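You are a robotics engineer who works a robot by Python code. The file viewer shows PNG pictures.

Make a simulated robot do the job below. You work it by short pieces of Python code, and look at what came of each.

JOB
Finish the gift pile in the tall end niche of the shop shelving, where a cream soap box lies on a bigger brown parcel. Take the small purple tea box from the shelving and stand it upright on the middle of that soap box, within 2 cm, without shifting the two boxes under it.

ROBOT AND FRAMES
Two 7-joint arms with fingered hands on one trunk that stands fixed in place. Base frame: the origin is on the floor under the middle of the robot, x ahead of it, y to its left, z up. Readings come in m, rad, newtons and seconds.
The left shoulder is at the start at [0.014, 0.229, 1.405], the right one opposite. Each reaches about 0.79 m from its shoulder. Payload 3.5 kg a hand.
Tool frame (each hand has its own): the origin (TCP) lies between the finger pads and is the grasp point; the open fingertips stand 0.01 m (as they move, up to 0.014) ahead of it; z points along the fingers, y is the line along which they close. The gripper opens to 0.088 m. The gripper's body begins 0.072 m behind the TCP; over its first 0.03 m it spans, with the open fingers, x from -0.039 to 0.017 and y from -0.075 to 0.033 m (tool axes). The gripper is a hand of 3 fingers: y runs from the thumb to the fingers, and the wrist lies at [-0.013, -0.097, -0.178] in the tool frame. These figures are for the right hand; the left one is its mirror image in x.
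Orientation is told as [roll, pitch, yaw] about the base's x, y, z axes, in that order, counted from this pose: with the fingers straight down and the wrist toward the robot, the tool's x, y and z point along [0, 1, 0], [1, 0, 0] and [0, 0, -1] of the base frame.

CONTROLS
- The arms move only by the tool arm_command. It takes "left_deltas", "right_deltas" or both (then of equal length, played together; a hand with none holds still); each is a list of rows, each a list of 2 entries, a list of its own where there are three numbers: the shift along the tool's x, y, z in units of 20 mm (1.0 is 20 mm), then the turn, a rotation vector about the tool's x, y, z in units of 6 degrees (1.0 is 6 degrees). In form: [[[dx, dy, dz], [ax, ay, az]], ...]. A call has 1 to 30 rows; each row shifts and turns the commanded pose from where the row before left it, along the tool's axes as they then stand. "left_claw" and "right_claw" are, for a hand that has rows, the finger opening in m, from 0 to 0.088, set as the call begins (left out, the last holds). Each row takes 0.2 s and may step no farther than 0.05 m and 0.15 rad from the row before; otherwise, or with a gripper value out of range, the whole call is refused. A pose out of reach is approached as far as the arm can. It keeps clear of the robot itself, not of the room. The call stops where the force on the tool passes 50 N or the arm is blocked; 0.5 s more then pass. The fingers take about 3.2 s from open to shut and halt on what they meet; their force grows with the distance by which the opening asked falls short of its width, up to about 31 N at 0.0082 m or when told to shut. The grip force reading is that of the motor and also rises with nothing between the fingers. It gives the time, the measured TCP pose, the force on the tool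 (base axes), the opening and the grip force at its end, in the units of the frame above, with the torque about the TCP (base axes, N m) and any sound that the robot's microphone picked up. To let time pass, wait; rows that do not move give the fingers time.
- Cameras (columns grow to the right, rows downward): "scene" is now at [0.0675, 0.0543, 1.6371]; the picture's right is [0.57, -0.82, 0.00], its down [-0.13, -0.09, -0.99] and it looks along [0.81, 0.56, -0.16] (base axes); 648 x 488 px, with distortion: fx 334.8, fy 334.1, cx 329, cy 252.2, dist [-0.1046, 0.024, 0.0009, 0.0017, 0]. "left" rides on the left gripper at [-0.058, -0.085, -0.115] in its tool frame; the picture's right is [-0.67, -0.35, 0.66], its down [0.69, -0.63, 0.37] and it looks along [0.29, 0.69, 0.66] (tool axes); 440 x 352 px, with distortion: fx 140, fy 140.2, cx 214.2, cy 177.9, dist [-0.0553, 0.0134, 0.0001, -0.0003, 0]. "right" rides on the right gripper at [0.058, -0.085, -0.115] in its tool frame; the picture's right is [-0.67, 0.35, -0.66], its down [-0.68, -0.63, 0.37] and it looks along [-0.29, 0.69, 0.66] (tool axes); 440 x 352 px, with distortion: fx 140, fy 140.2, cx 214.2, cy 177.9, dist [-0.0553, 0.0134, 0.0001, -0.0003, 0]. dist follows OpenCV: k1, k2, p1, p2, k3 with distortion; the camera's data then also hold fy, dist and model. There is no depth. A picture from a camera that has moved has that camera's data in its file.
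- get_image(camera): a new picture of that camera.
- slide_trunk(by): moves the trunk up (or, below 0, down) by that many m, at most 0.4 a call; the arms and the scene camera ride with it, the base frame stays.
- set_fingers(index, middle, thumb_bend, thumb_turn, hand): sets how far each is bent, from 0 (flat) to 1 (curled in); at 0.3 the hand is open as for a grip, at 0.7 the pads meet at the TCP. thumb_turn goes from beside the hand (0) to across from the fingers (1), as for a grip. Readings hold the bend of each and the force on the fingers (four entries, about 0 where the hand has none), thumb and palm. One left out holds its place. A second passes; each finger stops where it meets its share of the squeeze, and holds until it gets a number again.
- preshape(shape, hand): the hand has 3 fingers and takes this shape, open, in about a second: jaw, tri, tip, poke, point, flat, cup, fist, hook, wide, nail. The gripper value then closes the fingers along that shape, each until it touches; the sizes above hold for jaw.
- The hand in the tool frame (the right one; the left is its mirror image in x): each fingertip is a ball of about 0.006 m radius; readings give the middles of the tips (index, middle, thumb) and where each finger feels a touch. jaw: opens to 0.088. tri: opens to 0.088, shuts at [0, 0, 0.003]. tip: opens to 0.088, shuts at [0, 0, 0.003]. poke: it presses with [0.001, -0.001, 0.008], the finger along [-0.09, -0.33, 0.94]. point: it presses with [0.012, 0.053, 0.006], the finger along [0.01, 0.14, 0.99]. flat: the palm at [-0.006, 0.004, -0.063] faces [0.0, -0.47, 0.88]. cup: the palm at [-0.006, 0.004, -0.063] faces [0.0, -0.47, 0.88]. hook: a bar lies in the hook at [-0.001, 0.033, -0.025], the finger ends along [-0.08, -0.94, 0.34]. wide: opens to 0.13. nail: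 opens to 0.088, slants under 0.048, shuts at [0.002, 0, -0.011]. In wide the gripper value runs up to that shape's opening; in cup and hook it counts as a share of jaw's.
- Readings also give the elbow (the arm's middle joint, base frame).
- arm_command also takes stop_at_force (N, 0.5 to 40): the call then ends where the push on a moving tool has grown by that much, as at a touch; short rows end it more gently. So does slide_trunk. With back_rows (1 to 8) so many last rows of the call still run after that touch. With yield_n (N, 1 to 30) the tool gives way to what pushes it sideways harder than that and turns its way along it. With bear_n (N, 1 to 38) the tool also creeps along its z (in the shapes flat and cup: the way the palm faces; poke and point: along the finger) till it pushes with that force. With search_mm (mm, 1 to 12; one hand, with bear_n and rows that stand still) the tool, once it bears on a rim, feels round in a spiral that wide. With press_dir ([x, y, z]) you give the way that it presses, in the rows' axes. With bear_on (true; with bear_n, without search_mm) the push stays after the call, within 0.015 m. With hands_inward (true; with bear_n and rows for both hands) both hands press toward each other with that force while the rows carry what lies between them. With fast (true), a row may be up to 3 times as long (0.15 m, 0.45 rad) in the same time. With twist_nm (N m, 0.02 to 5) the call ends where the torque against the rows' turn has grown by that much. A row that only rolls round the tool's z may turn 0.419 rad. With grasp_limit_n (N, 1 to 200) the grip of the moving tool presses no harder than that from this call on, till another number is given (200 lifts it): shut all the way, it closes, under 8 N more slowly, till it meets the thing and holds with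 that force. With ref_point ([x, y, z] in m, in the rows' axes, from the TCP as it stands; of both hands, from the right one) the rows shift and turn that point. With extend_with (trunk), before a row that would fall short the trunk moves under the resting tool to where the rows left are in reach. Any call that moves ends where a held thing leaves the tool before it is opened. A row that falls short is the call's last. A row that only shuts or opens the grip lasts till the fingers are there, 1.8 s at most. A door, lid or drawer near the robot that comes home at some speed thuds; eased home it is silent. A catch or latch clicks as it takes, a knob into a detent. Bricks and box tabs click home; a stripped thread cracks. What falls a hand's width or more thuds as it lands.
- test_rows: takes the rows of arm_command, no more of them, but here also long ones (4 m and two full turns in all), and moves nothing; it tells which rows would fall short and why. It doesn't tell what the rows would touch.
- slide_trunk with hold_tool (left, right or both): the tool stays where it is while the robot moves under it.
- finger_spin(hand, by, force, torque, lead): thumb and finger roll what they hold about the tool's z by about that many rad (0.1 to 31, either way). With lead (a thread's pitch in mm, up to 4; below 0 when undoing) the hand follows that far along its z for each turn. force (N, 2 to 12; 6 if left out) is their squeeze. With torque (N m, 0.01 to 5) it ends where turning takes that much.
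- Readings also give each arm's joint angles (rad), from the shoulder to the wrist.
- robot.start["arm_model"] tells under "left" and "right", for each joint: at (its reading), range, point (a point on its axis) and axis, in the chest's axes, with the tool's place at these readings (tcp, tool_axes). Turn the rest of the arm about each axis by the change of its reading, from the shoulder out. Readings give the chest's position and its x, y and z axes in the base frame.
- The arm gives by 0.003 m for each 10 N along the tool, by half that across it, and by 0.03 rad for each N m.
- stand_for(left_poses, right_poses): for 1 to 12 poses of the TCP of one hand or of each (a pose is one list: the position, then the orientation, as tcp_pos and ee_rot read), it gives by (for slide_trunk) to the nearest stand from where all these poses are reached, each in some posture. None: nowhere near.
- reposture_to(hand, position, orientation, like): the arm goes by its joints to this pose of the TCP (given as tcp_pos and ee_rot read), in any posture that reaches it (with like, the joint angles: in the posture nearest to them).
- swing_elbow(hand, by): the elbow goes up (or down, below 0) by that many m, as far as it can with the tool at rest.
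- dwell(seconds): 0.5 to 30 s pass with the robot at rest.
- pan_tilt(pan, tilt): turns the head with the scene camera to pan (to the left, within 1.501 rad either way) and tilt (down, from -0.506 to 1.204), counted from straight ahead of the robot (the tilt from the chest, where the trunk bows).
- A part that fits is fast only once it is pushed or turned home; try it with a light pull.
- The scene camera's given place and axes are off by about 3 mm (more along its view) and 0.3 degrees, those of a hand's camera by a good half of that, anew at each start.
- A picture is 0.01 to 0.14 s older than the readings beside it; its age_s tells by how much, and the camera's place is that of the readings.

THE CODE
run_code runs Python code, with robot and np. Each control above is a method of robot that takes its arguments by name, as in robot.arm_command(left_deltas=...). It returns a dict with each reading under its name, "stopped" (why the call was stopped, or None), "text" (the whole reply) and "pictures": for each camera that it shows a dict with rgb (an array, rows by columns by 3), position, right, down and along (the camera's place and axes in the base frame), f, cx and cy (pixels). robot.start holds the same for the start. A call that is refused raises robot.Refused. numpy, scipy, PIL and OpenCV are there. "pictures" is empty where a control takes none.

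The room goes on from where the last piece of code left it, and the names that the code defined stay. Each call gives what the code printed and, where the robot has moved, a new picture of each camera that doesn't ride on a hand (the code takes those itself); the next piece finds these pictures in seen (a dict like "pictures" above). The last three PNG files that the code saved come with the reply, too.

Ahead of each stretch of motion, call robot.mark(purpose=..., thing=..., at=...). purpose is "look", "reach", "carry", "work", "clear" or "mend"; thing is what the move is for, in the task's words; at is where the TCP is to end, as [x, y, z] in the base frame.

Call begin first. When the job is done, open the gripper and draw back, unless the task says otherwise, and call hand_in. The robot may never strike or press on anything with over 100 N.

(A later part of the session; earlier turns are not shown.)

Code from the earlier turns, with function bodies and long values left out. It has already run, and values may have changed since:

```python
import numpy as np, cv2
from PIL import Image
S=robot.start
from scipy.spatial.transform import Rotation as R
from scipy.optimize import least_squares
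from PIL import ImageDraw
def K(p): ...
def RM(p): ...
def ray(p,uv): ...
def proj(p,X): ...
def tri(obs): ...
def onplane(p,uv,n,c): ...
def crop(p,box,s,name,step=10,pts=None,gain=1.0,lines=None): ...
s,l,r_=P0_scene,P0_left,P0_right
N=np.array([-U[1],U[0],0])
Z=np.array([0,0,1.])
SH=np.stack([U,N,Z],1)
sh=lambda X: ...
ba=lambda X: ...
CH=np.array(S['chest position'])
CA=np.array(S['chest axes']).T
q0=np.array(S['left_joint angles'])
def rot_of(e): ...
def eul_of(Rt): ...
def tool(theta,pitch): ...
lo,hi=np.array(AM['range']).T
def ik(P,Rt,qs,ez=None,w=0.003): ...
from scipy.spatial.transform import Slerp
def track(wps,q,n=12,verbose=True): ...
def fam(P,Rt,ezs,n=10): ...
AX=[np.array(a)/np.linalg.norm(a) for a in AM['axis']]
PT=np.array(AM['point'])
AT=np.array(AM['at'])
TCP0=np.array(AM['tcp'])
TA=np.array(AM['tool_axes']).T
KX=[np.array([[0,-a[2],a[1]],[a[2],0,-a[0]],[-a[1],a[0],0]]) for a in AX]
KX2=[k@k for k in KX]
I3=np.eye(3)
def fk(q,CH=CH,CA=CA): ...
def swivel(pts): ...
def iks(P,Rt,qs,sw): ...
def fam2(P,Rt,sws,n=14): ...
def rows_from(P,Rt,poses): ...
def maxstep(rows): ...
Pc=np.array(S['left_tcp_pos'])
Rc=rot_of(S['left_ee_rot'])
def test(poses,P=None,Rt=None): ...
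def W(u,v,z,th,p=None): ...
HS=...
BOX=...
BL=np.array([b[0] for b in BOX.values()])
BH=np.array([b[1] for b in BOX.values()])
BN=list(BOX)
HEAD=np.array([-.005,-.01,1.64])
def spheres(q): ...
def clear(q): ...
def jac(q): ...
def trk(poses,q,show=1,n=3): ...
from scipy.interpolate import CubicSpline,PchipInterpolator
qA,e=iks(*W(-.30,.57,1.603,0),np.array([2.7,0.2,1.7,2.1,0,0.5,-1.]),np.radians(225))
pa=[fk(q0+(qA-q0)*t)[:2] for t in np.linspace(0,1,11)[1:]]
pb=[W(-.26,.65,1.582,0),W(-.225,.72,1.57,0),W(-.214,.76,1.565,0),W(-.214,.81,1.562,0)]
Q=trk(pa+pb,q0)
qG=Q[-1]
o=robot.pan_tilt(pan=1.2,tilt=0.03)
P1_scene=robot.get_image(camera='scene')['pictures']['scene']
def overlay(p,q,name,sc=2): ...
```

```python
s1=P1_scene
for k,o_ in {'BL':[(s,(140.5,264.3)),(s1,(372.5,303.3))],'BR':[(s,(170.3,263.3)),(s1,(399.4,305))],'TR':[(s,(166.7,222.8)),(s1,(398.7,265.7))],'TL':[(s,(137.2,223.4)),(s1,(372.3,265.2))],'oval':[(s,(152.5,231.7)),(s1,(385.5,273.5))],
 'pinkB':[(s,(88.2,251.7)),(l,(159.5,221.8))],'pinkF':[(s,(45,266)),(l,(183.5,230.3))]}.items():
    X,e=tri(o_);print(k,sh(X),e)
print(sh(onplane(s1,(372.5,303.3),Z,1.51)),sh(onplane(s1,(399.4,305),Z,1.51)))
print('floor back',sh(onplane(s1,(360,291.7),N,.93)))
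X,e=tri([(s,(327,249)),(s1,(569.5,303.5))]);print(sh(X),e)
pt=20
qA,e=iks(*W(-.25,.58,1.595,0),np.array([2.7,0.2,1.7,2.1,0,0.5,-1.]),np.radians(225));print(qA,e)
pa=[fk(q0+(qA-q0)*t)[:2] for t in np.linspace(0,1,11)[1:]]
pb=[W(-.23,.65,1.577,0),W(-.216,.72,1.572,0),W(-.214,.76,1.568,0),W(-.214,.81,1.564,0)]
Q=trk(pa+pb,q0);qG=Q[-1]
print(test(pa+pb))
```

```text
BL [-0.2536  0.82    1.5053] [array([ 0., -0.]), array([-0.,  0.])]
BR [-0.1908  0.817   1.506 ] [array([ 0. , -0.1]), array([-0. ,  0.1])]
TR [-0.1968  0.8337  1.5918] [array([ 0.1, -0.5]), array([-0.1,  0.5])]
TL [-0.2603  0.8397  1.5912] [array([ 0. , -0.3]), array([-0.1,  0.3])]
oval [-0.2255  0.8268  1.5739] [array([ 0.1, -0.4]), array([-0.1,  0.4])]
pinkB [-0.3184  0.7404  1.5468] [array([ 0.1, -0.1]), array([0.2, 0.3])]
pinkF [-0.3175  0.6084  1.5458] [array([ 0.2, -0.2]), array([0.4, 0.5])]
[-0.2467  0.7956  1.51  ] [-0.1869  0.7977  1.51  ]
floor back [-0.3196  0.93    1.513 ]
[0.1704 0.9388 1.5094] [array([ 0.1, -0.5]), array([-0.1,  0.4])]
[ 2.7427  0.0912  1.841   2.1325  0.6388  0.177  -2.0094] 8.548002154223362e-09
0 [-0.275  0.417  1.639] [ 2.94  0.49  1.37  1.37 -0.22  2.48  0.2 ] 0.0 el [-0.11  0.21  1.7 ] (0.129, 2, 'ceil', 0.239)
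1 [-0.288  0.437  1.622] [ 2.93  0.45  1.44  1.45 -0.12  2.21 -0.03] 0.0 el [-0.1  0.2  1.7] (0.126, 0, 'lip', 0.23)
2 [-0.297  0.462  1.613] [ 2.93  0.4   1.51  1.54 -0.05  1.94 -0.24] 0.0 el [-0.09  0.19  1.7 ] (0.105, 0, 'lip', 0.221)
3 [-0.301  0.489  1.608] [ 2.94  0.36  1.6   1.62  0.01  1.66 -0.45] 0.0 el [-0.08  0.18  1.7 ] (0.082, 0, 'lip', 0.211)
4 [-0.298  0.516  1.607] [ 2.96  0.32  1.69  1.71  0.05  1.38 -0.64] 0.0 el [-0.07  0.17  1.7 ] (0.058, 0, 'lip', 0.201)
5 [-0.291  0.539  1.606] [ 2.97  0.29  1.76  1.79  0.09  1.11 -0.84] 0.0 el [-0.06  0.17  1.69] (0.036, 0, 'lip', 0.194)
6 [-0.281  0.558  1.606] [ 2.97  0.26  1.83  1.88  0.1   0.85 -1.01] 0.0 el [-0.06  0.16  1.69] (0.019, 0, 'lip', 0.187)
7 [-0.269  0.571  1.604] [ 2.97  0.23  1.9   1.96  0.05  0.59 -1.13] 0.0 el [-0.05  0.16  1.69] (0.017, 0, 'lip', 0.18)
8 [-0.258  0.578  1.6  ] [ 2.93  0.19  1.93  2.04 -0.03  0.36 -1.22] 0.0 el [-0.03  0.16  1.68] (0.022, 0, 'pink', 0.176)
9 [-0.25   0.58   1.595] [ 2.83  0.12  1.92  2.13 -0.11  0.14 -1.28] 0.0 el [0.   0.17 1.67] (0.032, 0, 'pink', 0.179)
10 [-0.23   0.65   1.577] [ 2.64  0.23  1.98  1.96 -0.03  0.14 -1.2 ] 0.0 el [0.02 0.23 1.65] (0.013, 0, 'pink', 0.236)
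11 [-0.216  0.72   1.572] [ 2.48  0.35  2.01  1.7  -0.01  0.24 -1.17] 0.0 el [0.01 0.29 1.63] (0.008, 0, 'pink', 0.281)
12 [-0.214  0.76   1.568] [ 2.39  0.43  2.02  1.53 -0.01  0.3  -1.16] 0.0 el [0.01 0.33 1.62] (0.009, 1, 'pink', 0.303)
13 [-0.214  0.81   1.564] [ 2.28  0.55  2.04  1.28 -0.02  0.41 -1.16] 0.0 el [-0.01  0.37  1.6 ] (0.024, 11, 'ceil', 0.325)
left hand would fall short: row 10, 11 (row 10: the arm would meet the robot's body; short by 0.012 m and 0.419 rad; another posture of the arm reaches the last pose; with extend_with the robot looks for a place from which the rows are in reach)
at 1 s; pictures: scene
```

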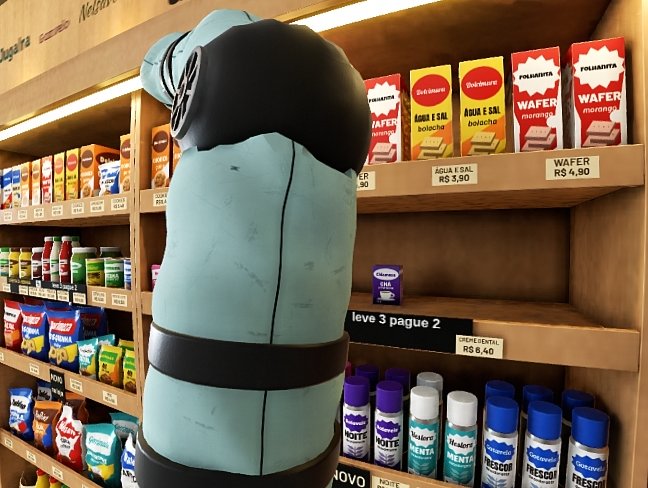

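```python
BOX['pink']=([-.55,.60,1.51],[-.314,.745,1.549])
BL=np.array([b[0] for b in BOX.values()]);BH=np.array([b[1] for b in BOX.values()])
def fkj(q):
    Rm=I3;t=np.zeros(3);pts=[];ax=[]
    for i in range(7):
        p=PT[i];pts.append(Rm@p+t);ax.append(Rm@AX[i]);d=q[i]-AT[i]
        Ri=I3+np.sin(d)*KX[i]+(1-np.cos(d))*KX2[i]
        t=Rm@(p-Ri@p)+t;Rm=Rm@Ri
    p=CH+CA@(Rm@TCP0+t);pts=CH+np.array(pts)@CA.T;ax=np.array(ax)@CA.T
    return p,CA@Rm@TA,pts,np.concatenate([np.cross(ax,p-pts).T,ax.T])
RAD=np.concatenate([HS[:,3],np.linspace(.045,.052,10),[.052]*4]);L1=np.linspace(.1,1,10);L2=np.linspace(.2,.8,4)
def sdist(C):
    d=np.maximum(BL[None]-C[:,None],C[:,None]-BH[None]);return np.linalg.norm(np.maximum(d,0),axis=2)+np.minimum(d.max(2),0)
from scipy.sparse import lil_matrix
def nullv(J):
    n=np.array([(-1)**i*np.linalg.det(np.delete(J,i,1)) for i in range(7)]);return n/np.linalg.norm(n)
def optimise(qs,Qi,goal,extra=None,margin=0.035,held=None,headd=0.205,nfev=60):
    M=len(Qi)
    def f(x,blocks=False):
        Q=np.vstack([qs,x.reshape(M,7)]);F=[fkj(q) for q in Q];NV=[nullv(a[3]) for a in F];out=[]
        for k in range(1,M+1):
            p,Rq,pts,J=F[k];dq=Q[k]-Q[k-1]
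            r=[0.25*dq,2.5*(p-F[k-1][0]),0.3*(Rq-F[k-1][1]).ravel(),[4*(NV[k]+NV[k-1])@dq]]
            r.append(0.5*(Q[k]-2*Q[k-1]+Q[k-2]) if k>1 else np.zeros(7))
            r.append(6*(p-2*F[k-1][0]+F[k-2][0]) if k>1 else np.zeros(3))
            C=sh(np.concatenate([p+HS[:,:3]@Rq.T,pts[5]+np.outer(L1,pts[3]-pts[5]),pts[3]+np.outer(L2,pts[1]-pts[3])]))
            r.append(15*np.maximum(0,margin-(sdist(C).min(1)-RAD)))
            r.append(15*np.maximum(0,headd-np.linalg.norm(C[12:]-HEAD,axis=1)))
            r.append(3*np.maximum(0,lo+0.08-Q[k]));r.append(3*np.maximum(0,Q[k]-hi+0.05));r.append([1.0*max(0,0.35-Q[k][5])])
            if held is not None: r.append(15*np.maximum(0,0.02-sdist(sh(p+held@Rq.T)).min(1)))
            if extra is not None: r.append(extra(k,M,Q[k],p,Rq,pts))
            w=1.0*(k==M);r+= [w*40*(p-goal[0]),w*8*(Rq-goal[1]).ravel()]
            out.append(np.concatenate(r))
        return out if blocks else np.concatenate(out)
    x0=np.array(Qi).ravel();b=len(f(x0,True)[0]);Sp=lil_matrix((b*M,7*M))
    for k in range(M):Sp[k*b:(k+1)*b,max(0,k-2)*7:(k+1)*7]=1
    from scipy.optimize._numdiff import approx_derivative,group_columns
    g=group_columns(Sp.tocsr())
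    o=least_squares(f,x0,jac=lambda x:approx_derivative(f,x,method='2-point',sparsity=(Sp.tocsr(),g)).toarray(),max_nfev=nfev)
    print('cost',o.cost);return o.x.reshape(M,7)
import time;t0=time.time()
gA=W(-.225,.60,1.585,0)
qA,e=iks(*gA,np.array([2.5,0.1,1.7,2.1,0.9,0.5,-2.3]),np.radians(238))
QA=optimise(q0,[q0+(qA-q0)*t for t in np.linspace(0,1,15)[1:]],gA)
print(time.time()-t0,QA[-1])
pa=[fk(q)[:2] for q in QA]
pb=[W(-.22,.66,1.573,0),W(-.218,.74,1.567,0),W(-.218,.82,1.564,0)]
Q=trk(pa+pb,q0);qG=Q[-1]
print(test(pa+pb),maxstep(rows_from(Pc,Rc,pa)))
```

```text
cost 0.16594664448509866
2.4067134857177734 [ 2.5625  0.0436  1.7861  2.0993  0.9492  0.2986 -2.2367]
0 [-0.255  0.423  1.656] [ 2.84  0.48  1.26  1.36 -0.12  2.58  0.31] 0.0 el [-0.09  0.23  1.7 ] (0.11, 1, 'ceil', 0.244)
1 [-0.252  0.441  1.651] [2.73 0.41 1.22 1.44 0.06 2.4  0.18] 0.0 el [-0.05  0.24  1.68] (0.105, 1, 'ceil', 0.243)
2 [-0.248  0.458  1.647] [2.64 0.34 1.2  1.53 0.21 2.21 0.03] 0.0 el [-0.02  0.24  1.67] (0.102, 2, 'ceil', 0.243)
3 [-0.246  0.474  1.644] [ 2.57  0.27  1.21  1.62  0.33  2.03 -0.12] 0.0 el [0.01 0.24 1.66] (0.098, 0, 'lip', 0.243)
4 [-0.244  0.49   1.641] [ 2.52  0.2   1.22  1.71  0.44  1.84 -0.3 ] 0.0 el [0.03 0.24 1.64] (0.082, 0, 'lip', 0.243)
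5 [-0.242  0.504  1.639] [ 2.48  0.14  1.25  1.79  0.53  1.66 -0.49] 0.0 el [0.05 0.24 1.63] (0.067, 0, 'lip', 0.244)
6 [-0.24   0.518  1.637] [ 2.45  0.08  1.29  1.87  0.62  1.48 -0.7 ] 0.0 el [0.06 0.23 1.62] (0.055, 0, 'lip', 0.243)
7 [-0.238  0.531  1.635] [ 2.44  0.05  1.34  1.93  0.7   1.3  -0.92] 0.0 el [0.07 0.23 1.61] (0.044, 4, 'ceil', 0.242)
8 [-0.236  0.544  1.633] [ 2.45  0.02  1.4   1.98  0.77  1.12 -1.15] 0.0 el [0.07 0.22 1.6 ] (0.035, 4, 'ceil', 0.24)
9 [-0.234  0.555  1.63 ] [ 2.46  0.    1.46  2.02  0.83  0.95 -1.38] 0.0 el [0.08 0.22 1.6 ] (0.035, 0, 'lip', 0.237)
10 [-0.232  0.567  1.624] [ 2.48 -0.    1.53  2.05  0.87  0.78 -1.61] 0.0 el [0.07 0.21 1.61] (0.035, 0, 'lip', 0.233)
11 [-0.229  0.578  1.615] [ 2.51  0.01  1.62  2.07  0.9   0.61 -1.82] 0.0 el [0.07 0.21 1.61] (0.035, 0, 'lip', 0.228)
12 [-0.227  0.589  1.602] [ 2.55  0.02  1.71  2.08  0.91  0.44 -2.01] 0.0 el [0.06 0.21 1.62] (0.034, 0, 'lip', 0.224)
13 [-0.225  0.6    1.586] [ 2.59  0.05  1.81  2.1   0.88  0.27 -2.17] 0.0 el [0.05 0.21 1.63] (0.031, 0, 'lip', 0.22)
14 [-0.22   0.66   1.573] [ 2.45  0.17  1.84  1.94  0.93  0.27 -2.1 ] 0.0 el [0.05 0.26 1.61] (0.015, 11, 'ceil', 0.264)
15 [-0.218  0.74   1.567] [ 2.23  0.32  1.8   1.63  0.9   0.4  -1.97] 0.0 el [0.04 0.34 1.58] (0.021, 11, 'ceil', 0.312)
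16 [-0.218  0.82   1.564] [ 2.01  0.51  1.71  1.23  0.82  0.6  -1.77] 0.0 el [0.01 0.41 1.53] (0.0, 15, 'lip', 0.34)
every row is in reach (np.float64(0.019628093533576932), np.float64(0.3034459516602897))
at 1 s; pictures: scene
```

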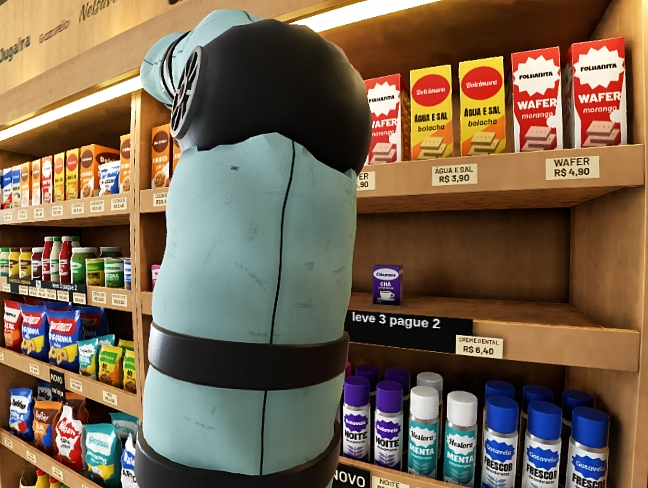

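```python
pt=21
gP=W(-.218,.755,1.566,0)
qP,e=iks(*gP,np.array([2.4,0.43,2.0,1.53,0,0.3,-1.2]),np.radians(228))
Qi=list(QA)+[QA[-1]+(qP-QA[-1])*t for t in np.linspace(0,1,6)[1:]]
def ex(k,M,q,p,Rq,pts): return [20*max(0,1.615-pts[3][2])*(k==M)]
QR=optimise(q0,Qi,gP,extra=ex,margin=0.028)
pa=[fk(q)[:2] for q in QR]
pb=[W(-.218,.79,1.565,0),W(-.218,.82,1.564,0)]
Q=trk(pa+pb,q0);qG=Q[-1]
print(test(pa+pb),maxstep(rows_from(Pc,Rc,pa)))
Rg=tool(0,pt)
held=np.array([Rg.T@ba([a,b,c]) for a in (-.03,.03) for b in (-.02,.02) for c in (-.056,.03)])
gN=W(.315,.66,1.355,42)
w=[W(-.214,.72,1.575,0),W(-.2,.62,1.6,0),W(-.15,.53,1.61,0),W(-.05,.5,1.55,10),W(.1,.5,1.46,20),W(.26,.54,1.38,35),gN]
q=qG;Qi=[]
for (P_,R_),sw in zip(w,[235,250,270,290,300,300,300]):
    qn,e=iks(P_,R_,q,np.radians(sw));Qi+=[q+(qn-q)*t for t in (1/3,2/3,1)];q=qn;print(q.round(2),e)
up=Rg.T@Z
def ex2(k,M,q,p,Rq,pts): return 3*(Rq@up-Z)
qL=trk([W(-.218,.80,1.576,0)],qG)[-1]
QC=optimise(qL,Qi,gN,extra=ex2,margin=0.028,held=held)
pc=[fk(q)[:2] for q in QC]
trk(pc,qL)
for p,Rq in pc: z_=sh(Rq[:,2]);print(round(np.degrees(np.arctan2(z_[0],z_[1]))),round(np.degrees(np.arccos((Rq@up)[2])),1),end='; ')
print(test(pa[::2]+pb+pc[::2]))
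```

```text
cost 0.15132495890859807
0 [-0.257  0.416  1.649] [ 2.91  0.51  1.39  1.29 -0.34  2.63  0.35] 0.0 el [-0.11  0.22  1.7 ] (0.116, 2, 'ceil', 0.246)
1 [-0.254  0.425  1.637] [ 2.86  0.48  1.47  1.3  -0.38  2.53  0.26] 0.0 el [-0.09  0.23  1.7 ] (0.114, 7, 'ceil', 0.245)
2 [-0.252  0.435  1.626] [ 2.81  0.44  1.54  1.33 -0.41  2.42  0.17] 0.0 el [-0.07  0.23  1.69] (0.099, 8, 'ceil', 0.244)
3 [-0.25   0.446  1.616] [ 2.75  0.4   1.61  1.37 -0.44  2.3   0.09] 0.0 el [-0.05  0.24  1.68] (0.082, 10, 'ceil', 0.244)
4 [-0.248  0.457  1.607] [ 2.7   0.35  1.67  1.42 -0.46  2.17  0.01] 0.0 el [-0.03  0.24  1.67] (0.063, 10, 'ceil', 0.244)
5 [-0.246  0.468  1.6  ] [ 2.65  0.3   1.74  1.47 -0.49  2.04 -0.06] 0.0 el [-0.01  0.24  1.66] (0.048, 10, 'ceil', 0.245)
6 [-0.244  0.48   1.593] [ 2.61  0.25  1.8   1.53 -0.52  1.9  -0.12] 0.0 el [0.01 0.24 1.65] (0.036, 10, 'ceil', 0.245)
7 [-0.241  0.493  1.588] [ 2.57  0.2   1.86  1.6  -0.55  1.76 -0.18] 0.0 el [0.03 0.24 1.64] (0.028, 10, 'ceil', 0.245)
8 [-0.239  0.507  1.583] [ 2.54  0.16  1.92  1.66 -0.59  1.61 -0.23] 0.0 el [0.04 0.24 1.63] (0.028, 10, 'ceil', 0.245)
9 [-0.236  0.522  1.58 ] [ 2.52  0.12  1.97  1.73 -0.64  1.46 -0.27] 0.0 el [0.05 0.24 1.62] (0.04, 10, 'ceil', 0.245)
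10 [-0.233  0.538  1.577] [ 2.51  0.09  2.01  1.79 -0.7   1.31 -0.31] 0.0 el [0.06 0.24 1.61] (0.034, 11, 'ceil', 0.245)
11 [-0.231  0.555  1.576] [ 2.5   0.07  2.05  1.85 -0.77  1.16 -0.36] 0.0 el [0.07 0.23 1.61] (0.028, 11, 'ceil', 0.245)
12 [-0.228  0.575  1.576] [ 2.5   0.07  2.07  1.88 -0.84  1.01 -0.41] 0.0 el [0.07 0.23 1.61] (0.027, 11, 'ceil', 0.246)
13 [-0.226  0.597  1.579] [ 2.52  0.1   2.09  1.89 -0.91  0.88 -0.48] 0.0 el [0.06 0.24 1.62] (0.028, 11, 'ceil', 0.245)
14 [-0.224  0.623  1.583] [ 2.55  0.15  2.1   1.86 -0.97  0.76 -0.56] 0.0 el [0.05 0.24 1.63] (0.027, 8, 'lip', 0.246)
15 [-0.222  0.654  1.584] [ 2.57  0.23  2.12  1.8  -1.01  0.66 -0.61] 0.0 el [0.03 0.25 1.64] (0.026, 8, 'lip', 0.253)
16 [-0.221  0.687  1.581] [ 2.57  0.32  2.14  1.72 -1.02  0.57 -0.63] 0.0 el [0.01 0.27 1.64] (0.026, 8, 'lip', 0.265)
17 [-0.22   0.721  1.574] [ 2.57  0.42  2.17  1.64 -1.    0.49 -0.58] 0.0 el [-0.01  0.29  1.65] (0.025, 9, 'lip', 0.278)
18 [-0.218  0.755  1.565] [ 2.58  0.54  2.22  1.55 -0.93  0.4  -0.49] 0.0 el [-0.04  0.31  1.65] (0.021, 11, 'ceil', 0.292)
19 [-0.218  0.79   1.565] [ 2.52  0.65  2.28  1.37 -0.92  0.48 -0.57] 0.0 el [-0.06  0.34  1.64] (0.021, 11, 'ceil', 0.309)
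20 [-0.218  0.82   1.564] [ 2.46  0.74  2.33  1.2  -0.91  0.56 -0.65] 0.0 el [-0.07  0.37  1.63] (0.022, 11, 'ceil', 0.323)
left hand would fall short: row 8 (row 8: the arm would meet the robot's body; short by 0.003 m and 0.052 rad; another posture of the arm reaches the last pose; with extend_with the robot looks for a place from which the rows are in reach) (np.float64(0.03508331347758809), np.float64(0.253097430893736))
[ 2.43  0.32  1.95  1.68  0.32  0.29 -1.5 ] 1.3674266908633446e-10
[ 2.43  0.02  1.7   1.98  0.86  0.49 -2.16] 1.4391925981243097e-12
[ 2.41 -0.3   1.52  2.15  0.69  0.74 -2.17] 2.112052567353564e-09
[ 1.85 -0.4   0.98  2.26  0.97  1.35 -2.64] 0.04209981207122303
[ 1.14 -0.4   0.34  2.13  0.97  1.9  -2.42] 0.07527852296182808
[ 0.99 -0.4   0.29  1.72  1.32  1.68 -1.91] 0.07746901721482335
[ 1.52 -0.4   1.29  1.19  1.23  0.86 -1.5 ] 0.020448306875764596
0 [-0.218  0.8    1.576] [ 2.52  0.69  2.3   1.28 -0.92  0.54 -0.64] 0.0 el [-0.07  0.35  1.64] (0.01, 11, 'ceil', 0.313)
cost 0.8189262732136388
0 [-0.227  0.758  1.581] [ 2.5   0.54  2.21  1.43 -0.92  0.61 -0.54] 0.0 el [-0.03  0.33  1.64] (0.011, 11, 'ceil', 0.301)
1 [-0.236  0.713  1.582] [ 2.52  0.42  2.16  1.56 -0.92  0.7  -0.51] 0.0 el [-0.01  0.3   1.64] (0.011, 11, 'ceil', 0.285)
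2 [-0.243  0.66   1.582] [ 2.54  0.31  2.13  1.68 -0.91  0.83 -0.52] 0.0 el [0.02 0.28 1.64] (0.011, 11, 'ceil', 0.269)
3 [-0.247  0.598  1.579] [ 2.55  0.2   2.09  1.8  -0.9   1.01 -0.55] 0.0 el [0.04 0.25 1.63] (0.014, 11, 'ceil', 0.251)
4 [-0.248  0.52   1.589] [ 2.59  0.08  2.04  1.88 -0.91  1.27 -0.69] 0.0 el [0.05 0.21 1.63] (0.023, 11, 'ceil', 0.225)
5 [-0.244  0.46   1.611] [ 2.53  0.03  1.93  1.82 -0.98  1.62 -0.88] 0.0 el [0.07 0.22 1.61] (0.039, 11, 'ceil', 0.231)
6 [-0.229  0.415  1.637] [ 2.43  0.05  1.77  1.71 -1.13  1.99 -1.13] 0.0 el [0.08 0.24 1.6 ] (0.044, 10, 'ceil', 0.254)
7 [-0.203  0.381  1.658] [ 2.3   0.08  1.59  1.6  -1.32  2.32 -1.44] 0.0 el [0.08 0.27 1.58] (0.03, 10, 'ceil', 0.279)
8 [-0.165  0.362  1.67 ] [ 2.16  0.09  1.4   1.52 -1.49  2.57 -1.8 ] 0.0 el [0.09 0.3  1.55] (0.028, 10, 'ceil', 0.301)
9 [-0.118  0.356  1.671] [ 2.05  0.04  1.24  1.45 -1.58  2.73 -2.12] 0.0 el [0.11 0.3  1.52] (0.035, 10, 'ceil', 0.313)
10 [-0.066  0.364  1.662] [ 2.01 -0.08  1.19  1.38 -1.56  2.82 -2.31] 0.0 el [0.13 0.28 1.49] (0.061, 10, 'ceil', 0.311)
11 [-0.011  0.386  1.645] [ 2.04 -0.23  1.25  1.3  -1.42  2.84 -2.33] 0.0 el [0.14 0.24 1.48] (0.098, 11, 'ceil', 0.299)
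12 [0.046 0.417 1.62 ] [ 2.02 -0.31  1.27  1.19 -1.2   2.84 -2.29] 0.0 el [0.15 0.22 1.47] (0.104, 11, 'ceil', 0.298)
13 [0.103 0.452 1.589] [ 1.97 -0.33  1.23  1.05 -0.97  2.84 -2.22] 0.0 el [0.15 0.22 1.45] (0.084, 4, 'wall', 0.305)
14 [0.158 0.483 1.556] [ 1.88 -0.32  1.1   0.92 -0.65  2.79 -2.12] 0.0 el [0.15 0.23 1.43] (0.059, 4, 'wall', 0.316)
15 [0.208 0.508 1.522] [ 1.76 -0.3   0.88  0.85 -0.23  2.67 -1.98] 0.0 el [0.15 0.25 1.41] (0.065, 0, 'lip', 0.328)
16 [0.252 0.534 1.489] [ 1.65 -0.28  0.69  0.84  0.22  2.46 -1.79] 0.0 el [0.15 0.26 1.38] (0.031, 0, 'wall', 0.339)
17 [0.288 0.564 1.457] [ 1.55 -0.28  0.58  0.88  0.62  2.18 -1.62] 0.0 el [0.15 0.26 1.36] (0.024, 0, 'wall', 0.346)
18 [0.306 0.598 1.426] [ 1.42 -0.27  0.53  1.    0.94  1.88 -1.52] 0.0 el [0.14 0.27 1.32] (0.038, 1, 'wall', 0.354)
19 [0.314 0.632 1.392] [ 1.28 -0.26  0.52  1.15  1.24  1.58 -1.53] 0.0 el [0.13 0.28 1.29] (0.042, 2, 'wall', 0.362)
20 [0.315 0.66  1.355] [ 1.15 -0.24  0.53  1.29  1.59  1.31 -1.62] 0.0 el [0.11 0.29 1.25] (0.038, 3, 'wall', 0.371)
-10 2.7; -18 3.2; -26 3.0; -37 2.8; -49 0.6; -65 0.2; -81 0.3; -95 0.4; -104 0.3; -103 0.1; -91 0.1; -72 0.5; -55 0.3; -42 0.5; -29 0.7; -17 0.4; -5 0.1; code16:25: RuntimeWarning: invalid value encountered in arccos
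  for p,Rq in pc: z_=sh(Rq[:,2]);print(round(np.degrees(np.arctan2(z_[0],z_[1]))),round(np.degrees(np.arccos((Rq@up)[2])),1),end='; ')
7 nan; 18 nan; 30 0.4; 42 nan; left hand would fall short: row 5, 16, 17, 18, 19, 20, 21, 22, 23 (row 5: the arm would meet the robot's body; short by 0.01 m and 0.192 rad; another posture of the arm reaches the last pose; with extend_with the robot looks for a place from which the rows are in reach)
at 1 s; pictures: scene
```

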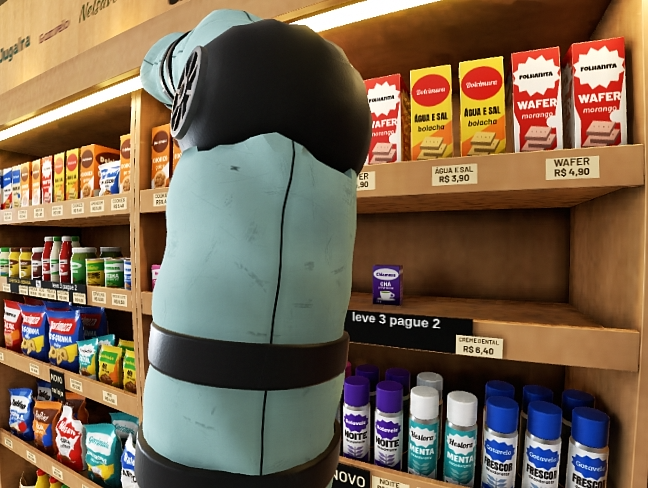

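```python
def camfore(q):
    p,Rq,pts=fk(q);c=p+Rq@HS[11,:3];a=pts[5];b=pts[3];t=np.clip((c-a)@(b-a)/((b-a)@(b-a)),0,1);return np.linalg.norm(c-a-t*(b-a))
print('start',camfore(q0),[round(camfore(q),3) for q in QR]);print([round(camfore(q),3) for q in QA])
def resample(poses,P0,R0_,dp=0.03,da=0.135,n=None):
    Ps=np.array([P0]+[p for p,_ in poses]);Rs=R.from_matrix([R0_]+[r for _,r in poses])
    d=np.maximum(np.linalg.norm(np.diff(Ps,axis=0),axis=1)/dp,(Rs[:-1].inv()*Rs[1:]).magnitude()/da);cs=np.r_[0,np.cumsum(d)]
    n=n or int(np.ceil(cs[-1]));ts=np.linspace(0,cs[-1],n+1)[1:];ts[-1]=cs[-1]
    return list(zip(PchipInterpolator(cs,Ps)(ts),Slerp(cs,Rs)(ts).as_matrix()))
gA=W(-.235,.60,1.587,0)
pb=[W(-.224,.66,1.573,0),W(-.218,.74,1.567,0),W(-.218,.82,1.564,0)]
CAND={}
for ez in [1.63,1.645,1.66]:
    QA2=optimise(q0,QA,gA,extra=lambda k,M,q,p,Rq,pts:[30*(ez-pts[3][2])*(k==M),10*max(0,0.085-camfore(q))])
    pa=resample([fk(q)[:2] for q in QA2],Pc,Rc);CAND[ez]=pa
    print(ez,len(pa));Q=trk(pa+pb,q0,show=4,n=1);print(test(pa+pb))
    for v in [.7,.65,.6,.56,.53]:
        print('   back',v,test(pa[1::2]+[pa[-1]]+pb+[W(-.235,v,1.59,0)])[:150])
```

```text
start 0.01884549704606485 [np.float64(0.034), np.float64(0.048), np.float64(0.061), np.float64(0.072), np.float64(0.081), np.float64(0.087), np.float64(0.091), np.float64(0.092), np.float64(0.092), np.float64(0.092), np.float64(0.092), np.float64(0.092), np.float64(0.092), np.float64(0.092), np.float64(0.092), np.float64(0.092), np.float64(0.092), np.float64(0.092), np.float64(0.092)]
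[np.float64(0.041), np.float64(0.061), np.float64(0.077), np.float64(0.088), np.float64(0.092), np.float64(0.092), np.float64(0.092), np.float64(0.092), np.float64(0.092), np.float64(0.092), np.float64(0.092), np.float64(0.092), np.float64(0.092), np.float64(0.092)]
cost 0.20553605653573456
1.63 31
3 [-0.263  0.421  1.651] [ 2.85  0.41  1.27  1.44 -0.04  2.4   0.15] 0.0 el [-0.07  0.21  1.7 ] (0.125, 1, 'ceil', 0.228)
7 [-0.264  0.447  1.638] [ 2.72  0.25  1.23  1.69  0.29  1.99 -0.14] 0.0 el [-0.01  0.21  1.67] (0.118, 0, 'lip', 0.215)
11 [-0.261  0.478  1.63 ] [ 2.61  0.12  1.26  1.89  0.55  1.61 -0.47] 0.0 el [0.03 0.21 1.65] (0.083, 0, 'lip', 0.215)
15 [-0.256  0.506  1.628] [ 2.56  0.04  1.34  2.02  0.74  1.28 -0.85] 0.0 el [0.05 0.2  1.63] (0.056, 0, 'lip', 0.216)
19 [-0.251  0.532  1.627] [ 2.55  0.    1.45  2.08  0.87  0.99 -1.25] 0.0 el [0.06 0.2  1.62] (0.04, 0, 'lip', 0.216)
23 [-0.245  0.555  1.623] [ 2.57  0.01  1.56  2.1   0.93  0.72 -1.64] 0.0 el [0.06 0.2  1.62] (0.035, 0, 'lip', 0.215)
27 [-0.239  0.58   1.608] [ 2.6   0.04  1.7   2.09  0.91  0.46 -1.97] 0.0 el [0.05 0.2  1.63] (0.035, 0, 'lip', 0.215)
31 [-0.224  0.66   1.573] [ 2.46  0.18  1.84  1.93  0.88  0.28 -2.08] 0.0 el [0.05 0.26 1.62] (0.013, 11, 'ceil', 0.264)
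33 [-0.218  0.82   1.564] [ 2.03  0.52  1.72  1.22  0.77  0.61 -1.76] 0.0 el [0.01 0.4  1.54] (0.003, 15, 'lip', 0.34)
Traceback (most recent call last):
  File "code17", line 16, in <module>
    print(ez,len(pa));Q=trk(pa+pb,q0,show=4,n=1);print(test(pa+pb))
                                                       ~~~~^^^^^^^
  File "code10", line 3, in test
    o=robot.test_rows(left_deltas=rows_from(Pc if P is None else P,Rc if Rt is None else Rt,poses));return o['text'].split('\n')[0]
Refused: the rows must be a list of 1 to 30 entries
at 1 s; pictures: none, as the robot has not moved
```

```python
for ez in [1.63,1.645,1.66]:
    QA2=optimise(q0,QA,gA,extra=lambda k,M,q,p,Rq,pts:[30*(ez-pts[3][2])*(k==M)])
    pa=[fk(q)[:2] for q in QA2];pa[-1]=gA;CAND[ez]=pa
    print(ez,len(pa));Q=trk(pa+pb,q0,show=2,n=2);print(test(pa+pb))
    print('   back',test(pa+pb+[W(-.235,v,1.59,0) for v in [.75,.7,.65,.62,.59,.56,.53]])[:150])
```

```text
cost 0.1640948621110604
1.63 14
1 [-0.253  0.441  1.651] [2.74 0.42 1.22 1.44 0.06 2.4  0.18] 0.0 el [-0.05  0.24  1.69] (0.105, 1, 'ceil', 0.243)
3 [-0.248  0.474  1.644] [ 2.58  0.27  1.21  1.62  0.34  2.02 -0.12] 0.0 el [0.01 0.24 1.66] (0.098, 0, 'lip', 0.243)
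5 [-0.246  0.505  1.639] [ 2.49  0.15  1.26  1.79  0.54  1.65 -0.49] 0.0 el [0.05 0.24 1.63] (0.067, 0, 'lip', 0.243)
7 [-0.244  0.531  1.635] [ 2.46  0.06  1.35  1.93  0.7   1.29 -0.93] 0.0 el [0.07 0.23 1.61] (0.044, 4, 'ceil', 0.241)
9 [-0.241  0.555  1.63 ] [ 2.48  0.02  1.47  2.01  0.82  0.95 -1.39] 0.0 el [0.07 0.22 1.61] (0.035, 0, 'lip', 0.235)
11 [-0.238  0.578  1.615] [ 2.54  0.03  1.62  2.06  0.88  0.61 -1.82] 0.0 el [0.06 0.21 1.62] (0.035, 0, 'lip', 0.226)
13 [-0.235  0.6    1.587] [ 2.62  0.08  1.81  2.09  0.83  0.26 -2.16] 0.0 el [0.04 0.21 1.64] (0.032, 0, 'lip', 0.217)
15 [-0.218  0.74   1.567] [ 2.24  0.32  1.8   1.62  0.85  0.42 -1.94] 0.0 el [0.04 0.34 1.58] (0.019, 11, 'ceil', 0.312)
16 [-0.218  0.82   1.564] [ 2.03  0.52  1.72  1.21  0.78  0.61 -1.76] 0.0 el [0.01 0.4  1.54] (0.003, 15, 'lip', 0.34)
every row is in reach
   back every row is in reach
cost 0.16324818467279906
1.645 14
1 [-0.253  0.439  1.651] [2.76 0.42 1.25 1.42 0.02 2.4  0.18] 0.0 el [-0.06  0.23  1.69] (0.107, 2, 'ceil', 0.241)
3 [-0.248  0.471  1.643] [ 2.62  0.28  1.26  1.58  0.25  2.03 -0.11] 0.0 el [-0.    0.24  1.66] (0.1, 0, 'lip', 0.237)
5 [-0.245  0.501  1.637] [ 2.55  0.15  1.32  1.74  0.41  1.67 -0.45] 0.0 el [0.03 0.23 1.64] (0.071, 0, 'lip', 0.233)
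7 [-0.243  0.528  1.633] [ 2.53  0.07  1.42  1.87  0.53  1.3  -0.84] 0.0 el [0.05 0.22 1.63] (0.044, 4, 'ceil', 0.227)
9 [-0.24   0.552  1.628] [ 2.56  0.03  1.55  1.96  0.6   0.94 -1.23] 0.0 el [0.06 0.2  1.62] (0.037, 0, 'lip', 0.218)
11 [-0.237  0.576  1.614] [ 2.62  0.04  1.71  2.03  0.6   0.57 -1.58] 0.0 el [0.05 0.2  1.63] (0.035, 0, 'lip', 0.21)
13 [-0.235  0.6    1.587] [ 2.69  0.1   1.88  2.09  0.51  0.2  -1.83] 0.0 el [0.03 0.2  1.65] (0.032, 0, 'lip', 0.206)
15 [-0.218  0.74   1.567] [ 2.33  0.35  1.9   1.62  0.57  0.33 -1.69] 0.0 el [0.03 0.32 1.6 ] (0.019, 11, 'ceil', 0.304)
16 [-0.218  0.82   1.564] [ 2.12  0.54  1.85  1.21  0.53  0.53 -1.59] 0.0 el [-0.    0.39  1.56] (0.013, 15, 'lip', 0.335)
every row is in reach
   back every row is in reach
cost 0.16344750346666417
1.66 14
1 [-0.255  0.437  1.649] [ 2.8   0.44  1.33  1.36 -0.1   2.42  0.19] 0.0 el [-0.07  0.23  1.69] (0.109, 2, 'ceil', 0.241)
3 [-0.251  0.469  1.639] [ 2.68  0.32  1.38  1.48  0.04  2.07 -0.05] 0.0 el [-0.02  0.23  1.67] (0.1, 0, 'lip', 0.235)
5 [-0.249  0.499  1.632] [ 2.62  0.2   1.47  1.61  0.12  1.72 -0.32] 0.0 el [0.02 0.23 1.65] (0.072, 4, 'ceil', 0.229)
7 [-0.247  0.528  1.627] [ 2.6   0.11  1.58  1.73  0.16  1.35 -0.6 ] 0.0 el [0.04 0.21 1.64] (0.043, 4, 'ceil', 0.222)
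9 [-0.244  0.555  1.621] [ 2.62  0.07  1.7   1.85  0.15  0.97 -0.88] 0.0 el [0.04 0.2  1.64] (0.039, 0, 'lip', 0.214)
11 [-0.241  0.58   1.61 ] [ 2.66  0.07  1.83  1.96  0.08  0.58 -1.12] 0.0 el [0.04 0.19 1.64] (0.035, 0, 'lip', 0.206)
13 [-0.235  0.6    1.587] [ 2.76  0.13  1.95  2.08 -0.03  0.17 -1.31] 0.0 el [0.01 0.19 1.66] (0.032, 0, 'lip', 0.197)
15 [-0.218  0.74   1.567] [ 2.44  0.4   2.01  1.62  0.03  0.28 -1.22] 0.0 el [0.01 0.31 1.63] (0.019, 11, 'ceil', 0.293)
16 [-0.218  0.82   1.564] [ 2.25  0.59  2.03  1.21  0.02  0.46 -1.22] 0.0 el [-0.02  0.38  1.59] (0.022, 11, 'ceil', 0.329)
every row is in reach
   back every row is in reach
at 1 s; pictures: scene
```

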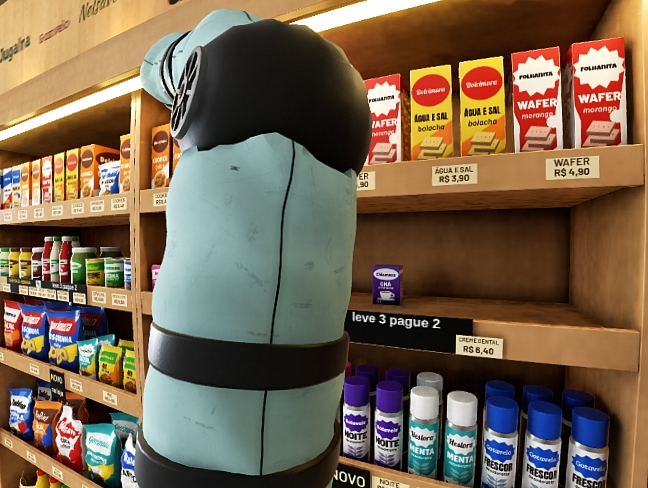

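```python
pa=resample(CAND[1.66],Pc,Rc,da=0.14);print(len(pa));rows=rows_from(Pc,Rc,pa);print(maxstep(rows));tx=test(pa);print(tx)
def brief(o):
    global last,qn
    last=o;qn=np.array(o['left_joint angles'])
    Rq=rot_of(o['left_ee_rot']);z_=sh(Rq[:,2])
    print('stopped',o['stopped'],'t',o['t'],'tcp',sh(o['left_tcp_pos']),'yaw/pitch/roll',np.degrees([np.arctan2(z_[0],z_[1]),-np.arcsin(z_[2]),np.arcsin(Rq[2,1])]).round(1))
    print(' q',qn,'elbow',sh(o['left_elbow']),'chest',o['chest position'],'clear',clear(qn))
    print(' F',o['left_wrist_force'],'T',o['left_torque'],'open',o['left_opening'],'grip',o['left_gripper_force'],'ff',o['left_finger forces'])
    for k in o:
        if k not in S and k!='pictures':print(' ',k,o[k])
if tx.startswith('every'):
    robot.mark(purpose='reach',thing='purple tea box',at=ba([-.218,.82,1.564]).tolist())
    o=robot.arm_command(left_deltas=rows);brief(o);Pc,Rc=pa[-1]
    l2=robot.get_image(camera='left')['pictures']['left'];crop(l2,(0,0,440,352),2,'a.png',step=40,gain=1.2)
```

```text
29
(np.float64(0.008676795044703532), np.float64(0.1352427335632913))
every row is in reach
stopped None t 8.6 tcp [-0.2341  0.5983  1.5896] yaw/pitch/roll [-0.1 21.1  0.1]
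 q [ 2.138  0.07   1.347  2.086  1.278  0.859 -2.71 ] elbow [0.0953 0.2943 1.5445] chest [-0.0278, -0.0009, 1.3652] clear (0.036, 0, 'lip', 0.303)
 F [-0.2, 0.2, 0.8] T [0.01, 0.02, 0.02] open 0.0876 grip 0.1 ff [0.0, 0.1, 0.0, 0.0, 0.0, 0.0]
  left joints allow a turn about the tool's z of [0.0, -4.014]
at 9 s; pictures: scene, a.png
```

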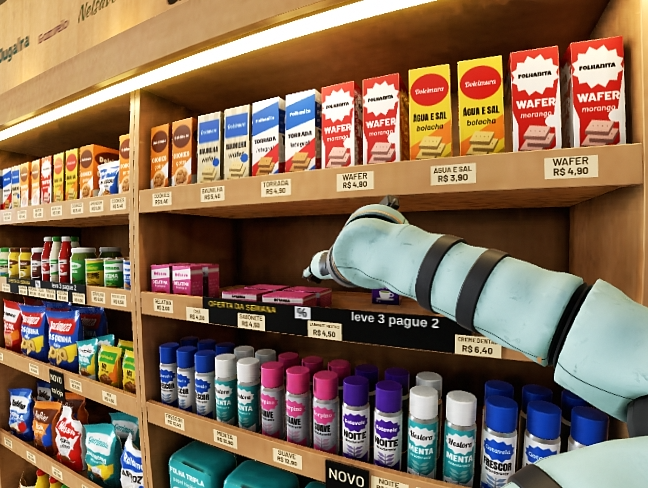

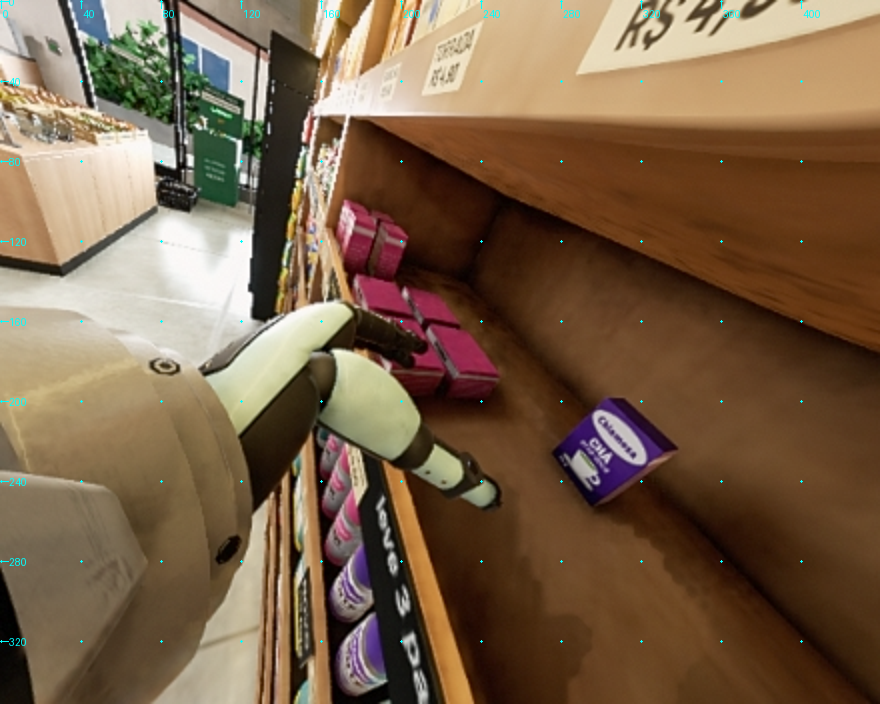

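```python
s2=seen['scene'];overlay(s2,qn,'a.png',sc=4);Image.open('a.png').crop((1100,600,2592,1700)).save('a.png')
crop(l2,(265,185,350,265),12,'b.png',gain=1.5)
crop(s2,(290,180,450,310),7,'c.png',gain=1.5,step=20,pts=proj(s2,[l2['position']]))
```

```text
at 9 s; pictures: a.png, b.png, c.png
```

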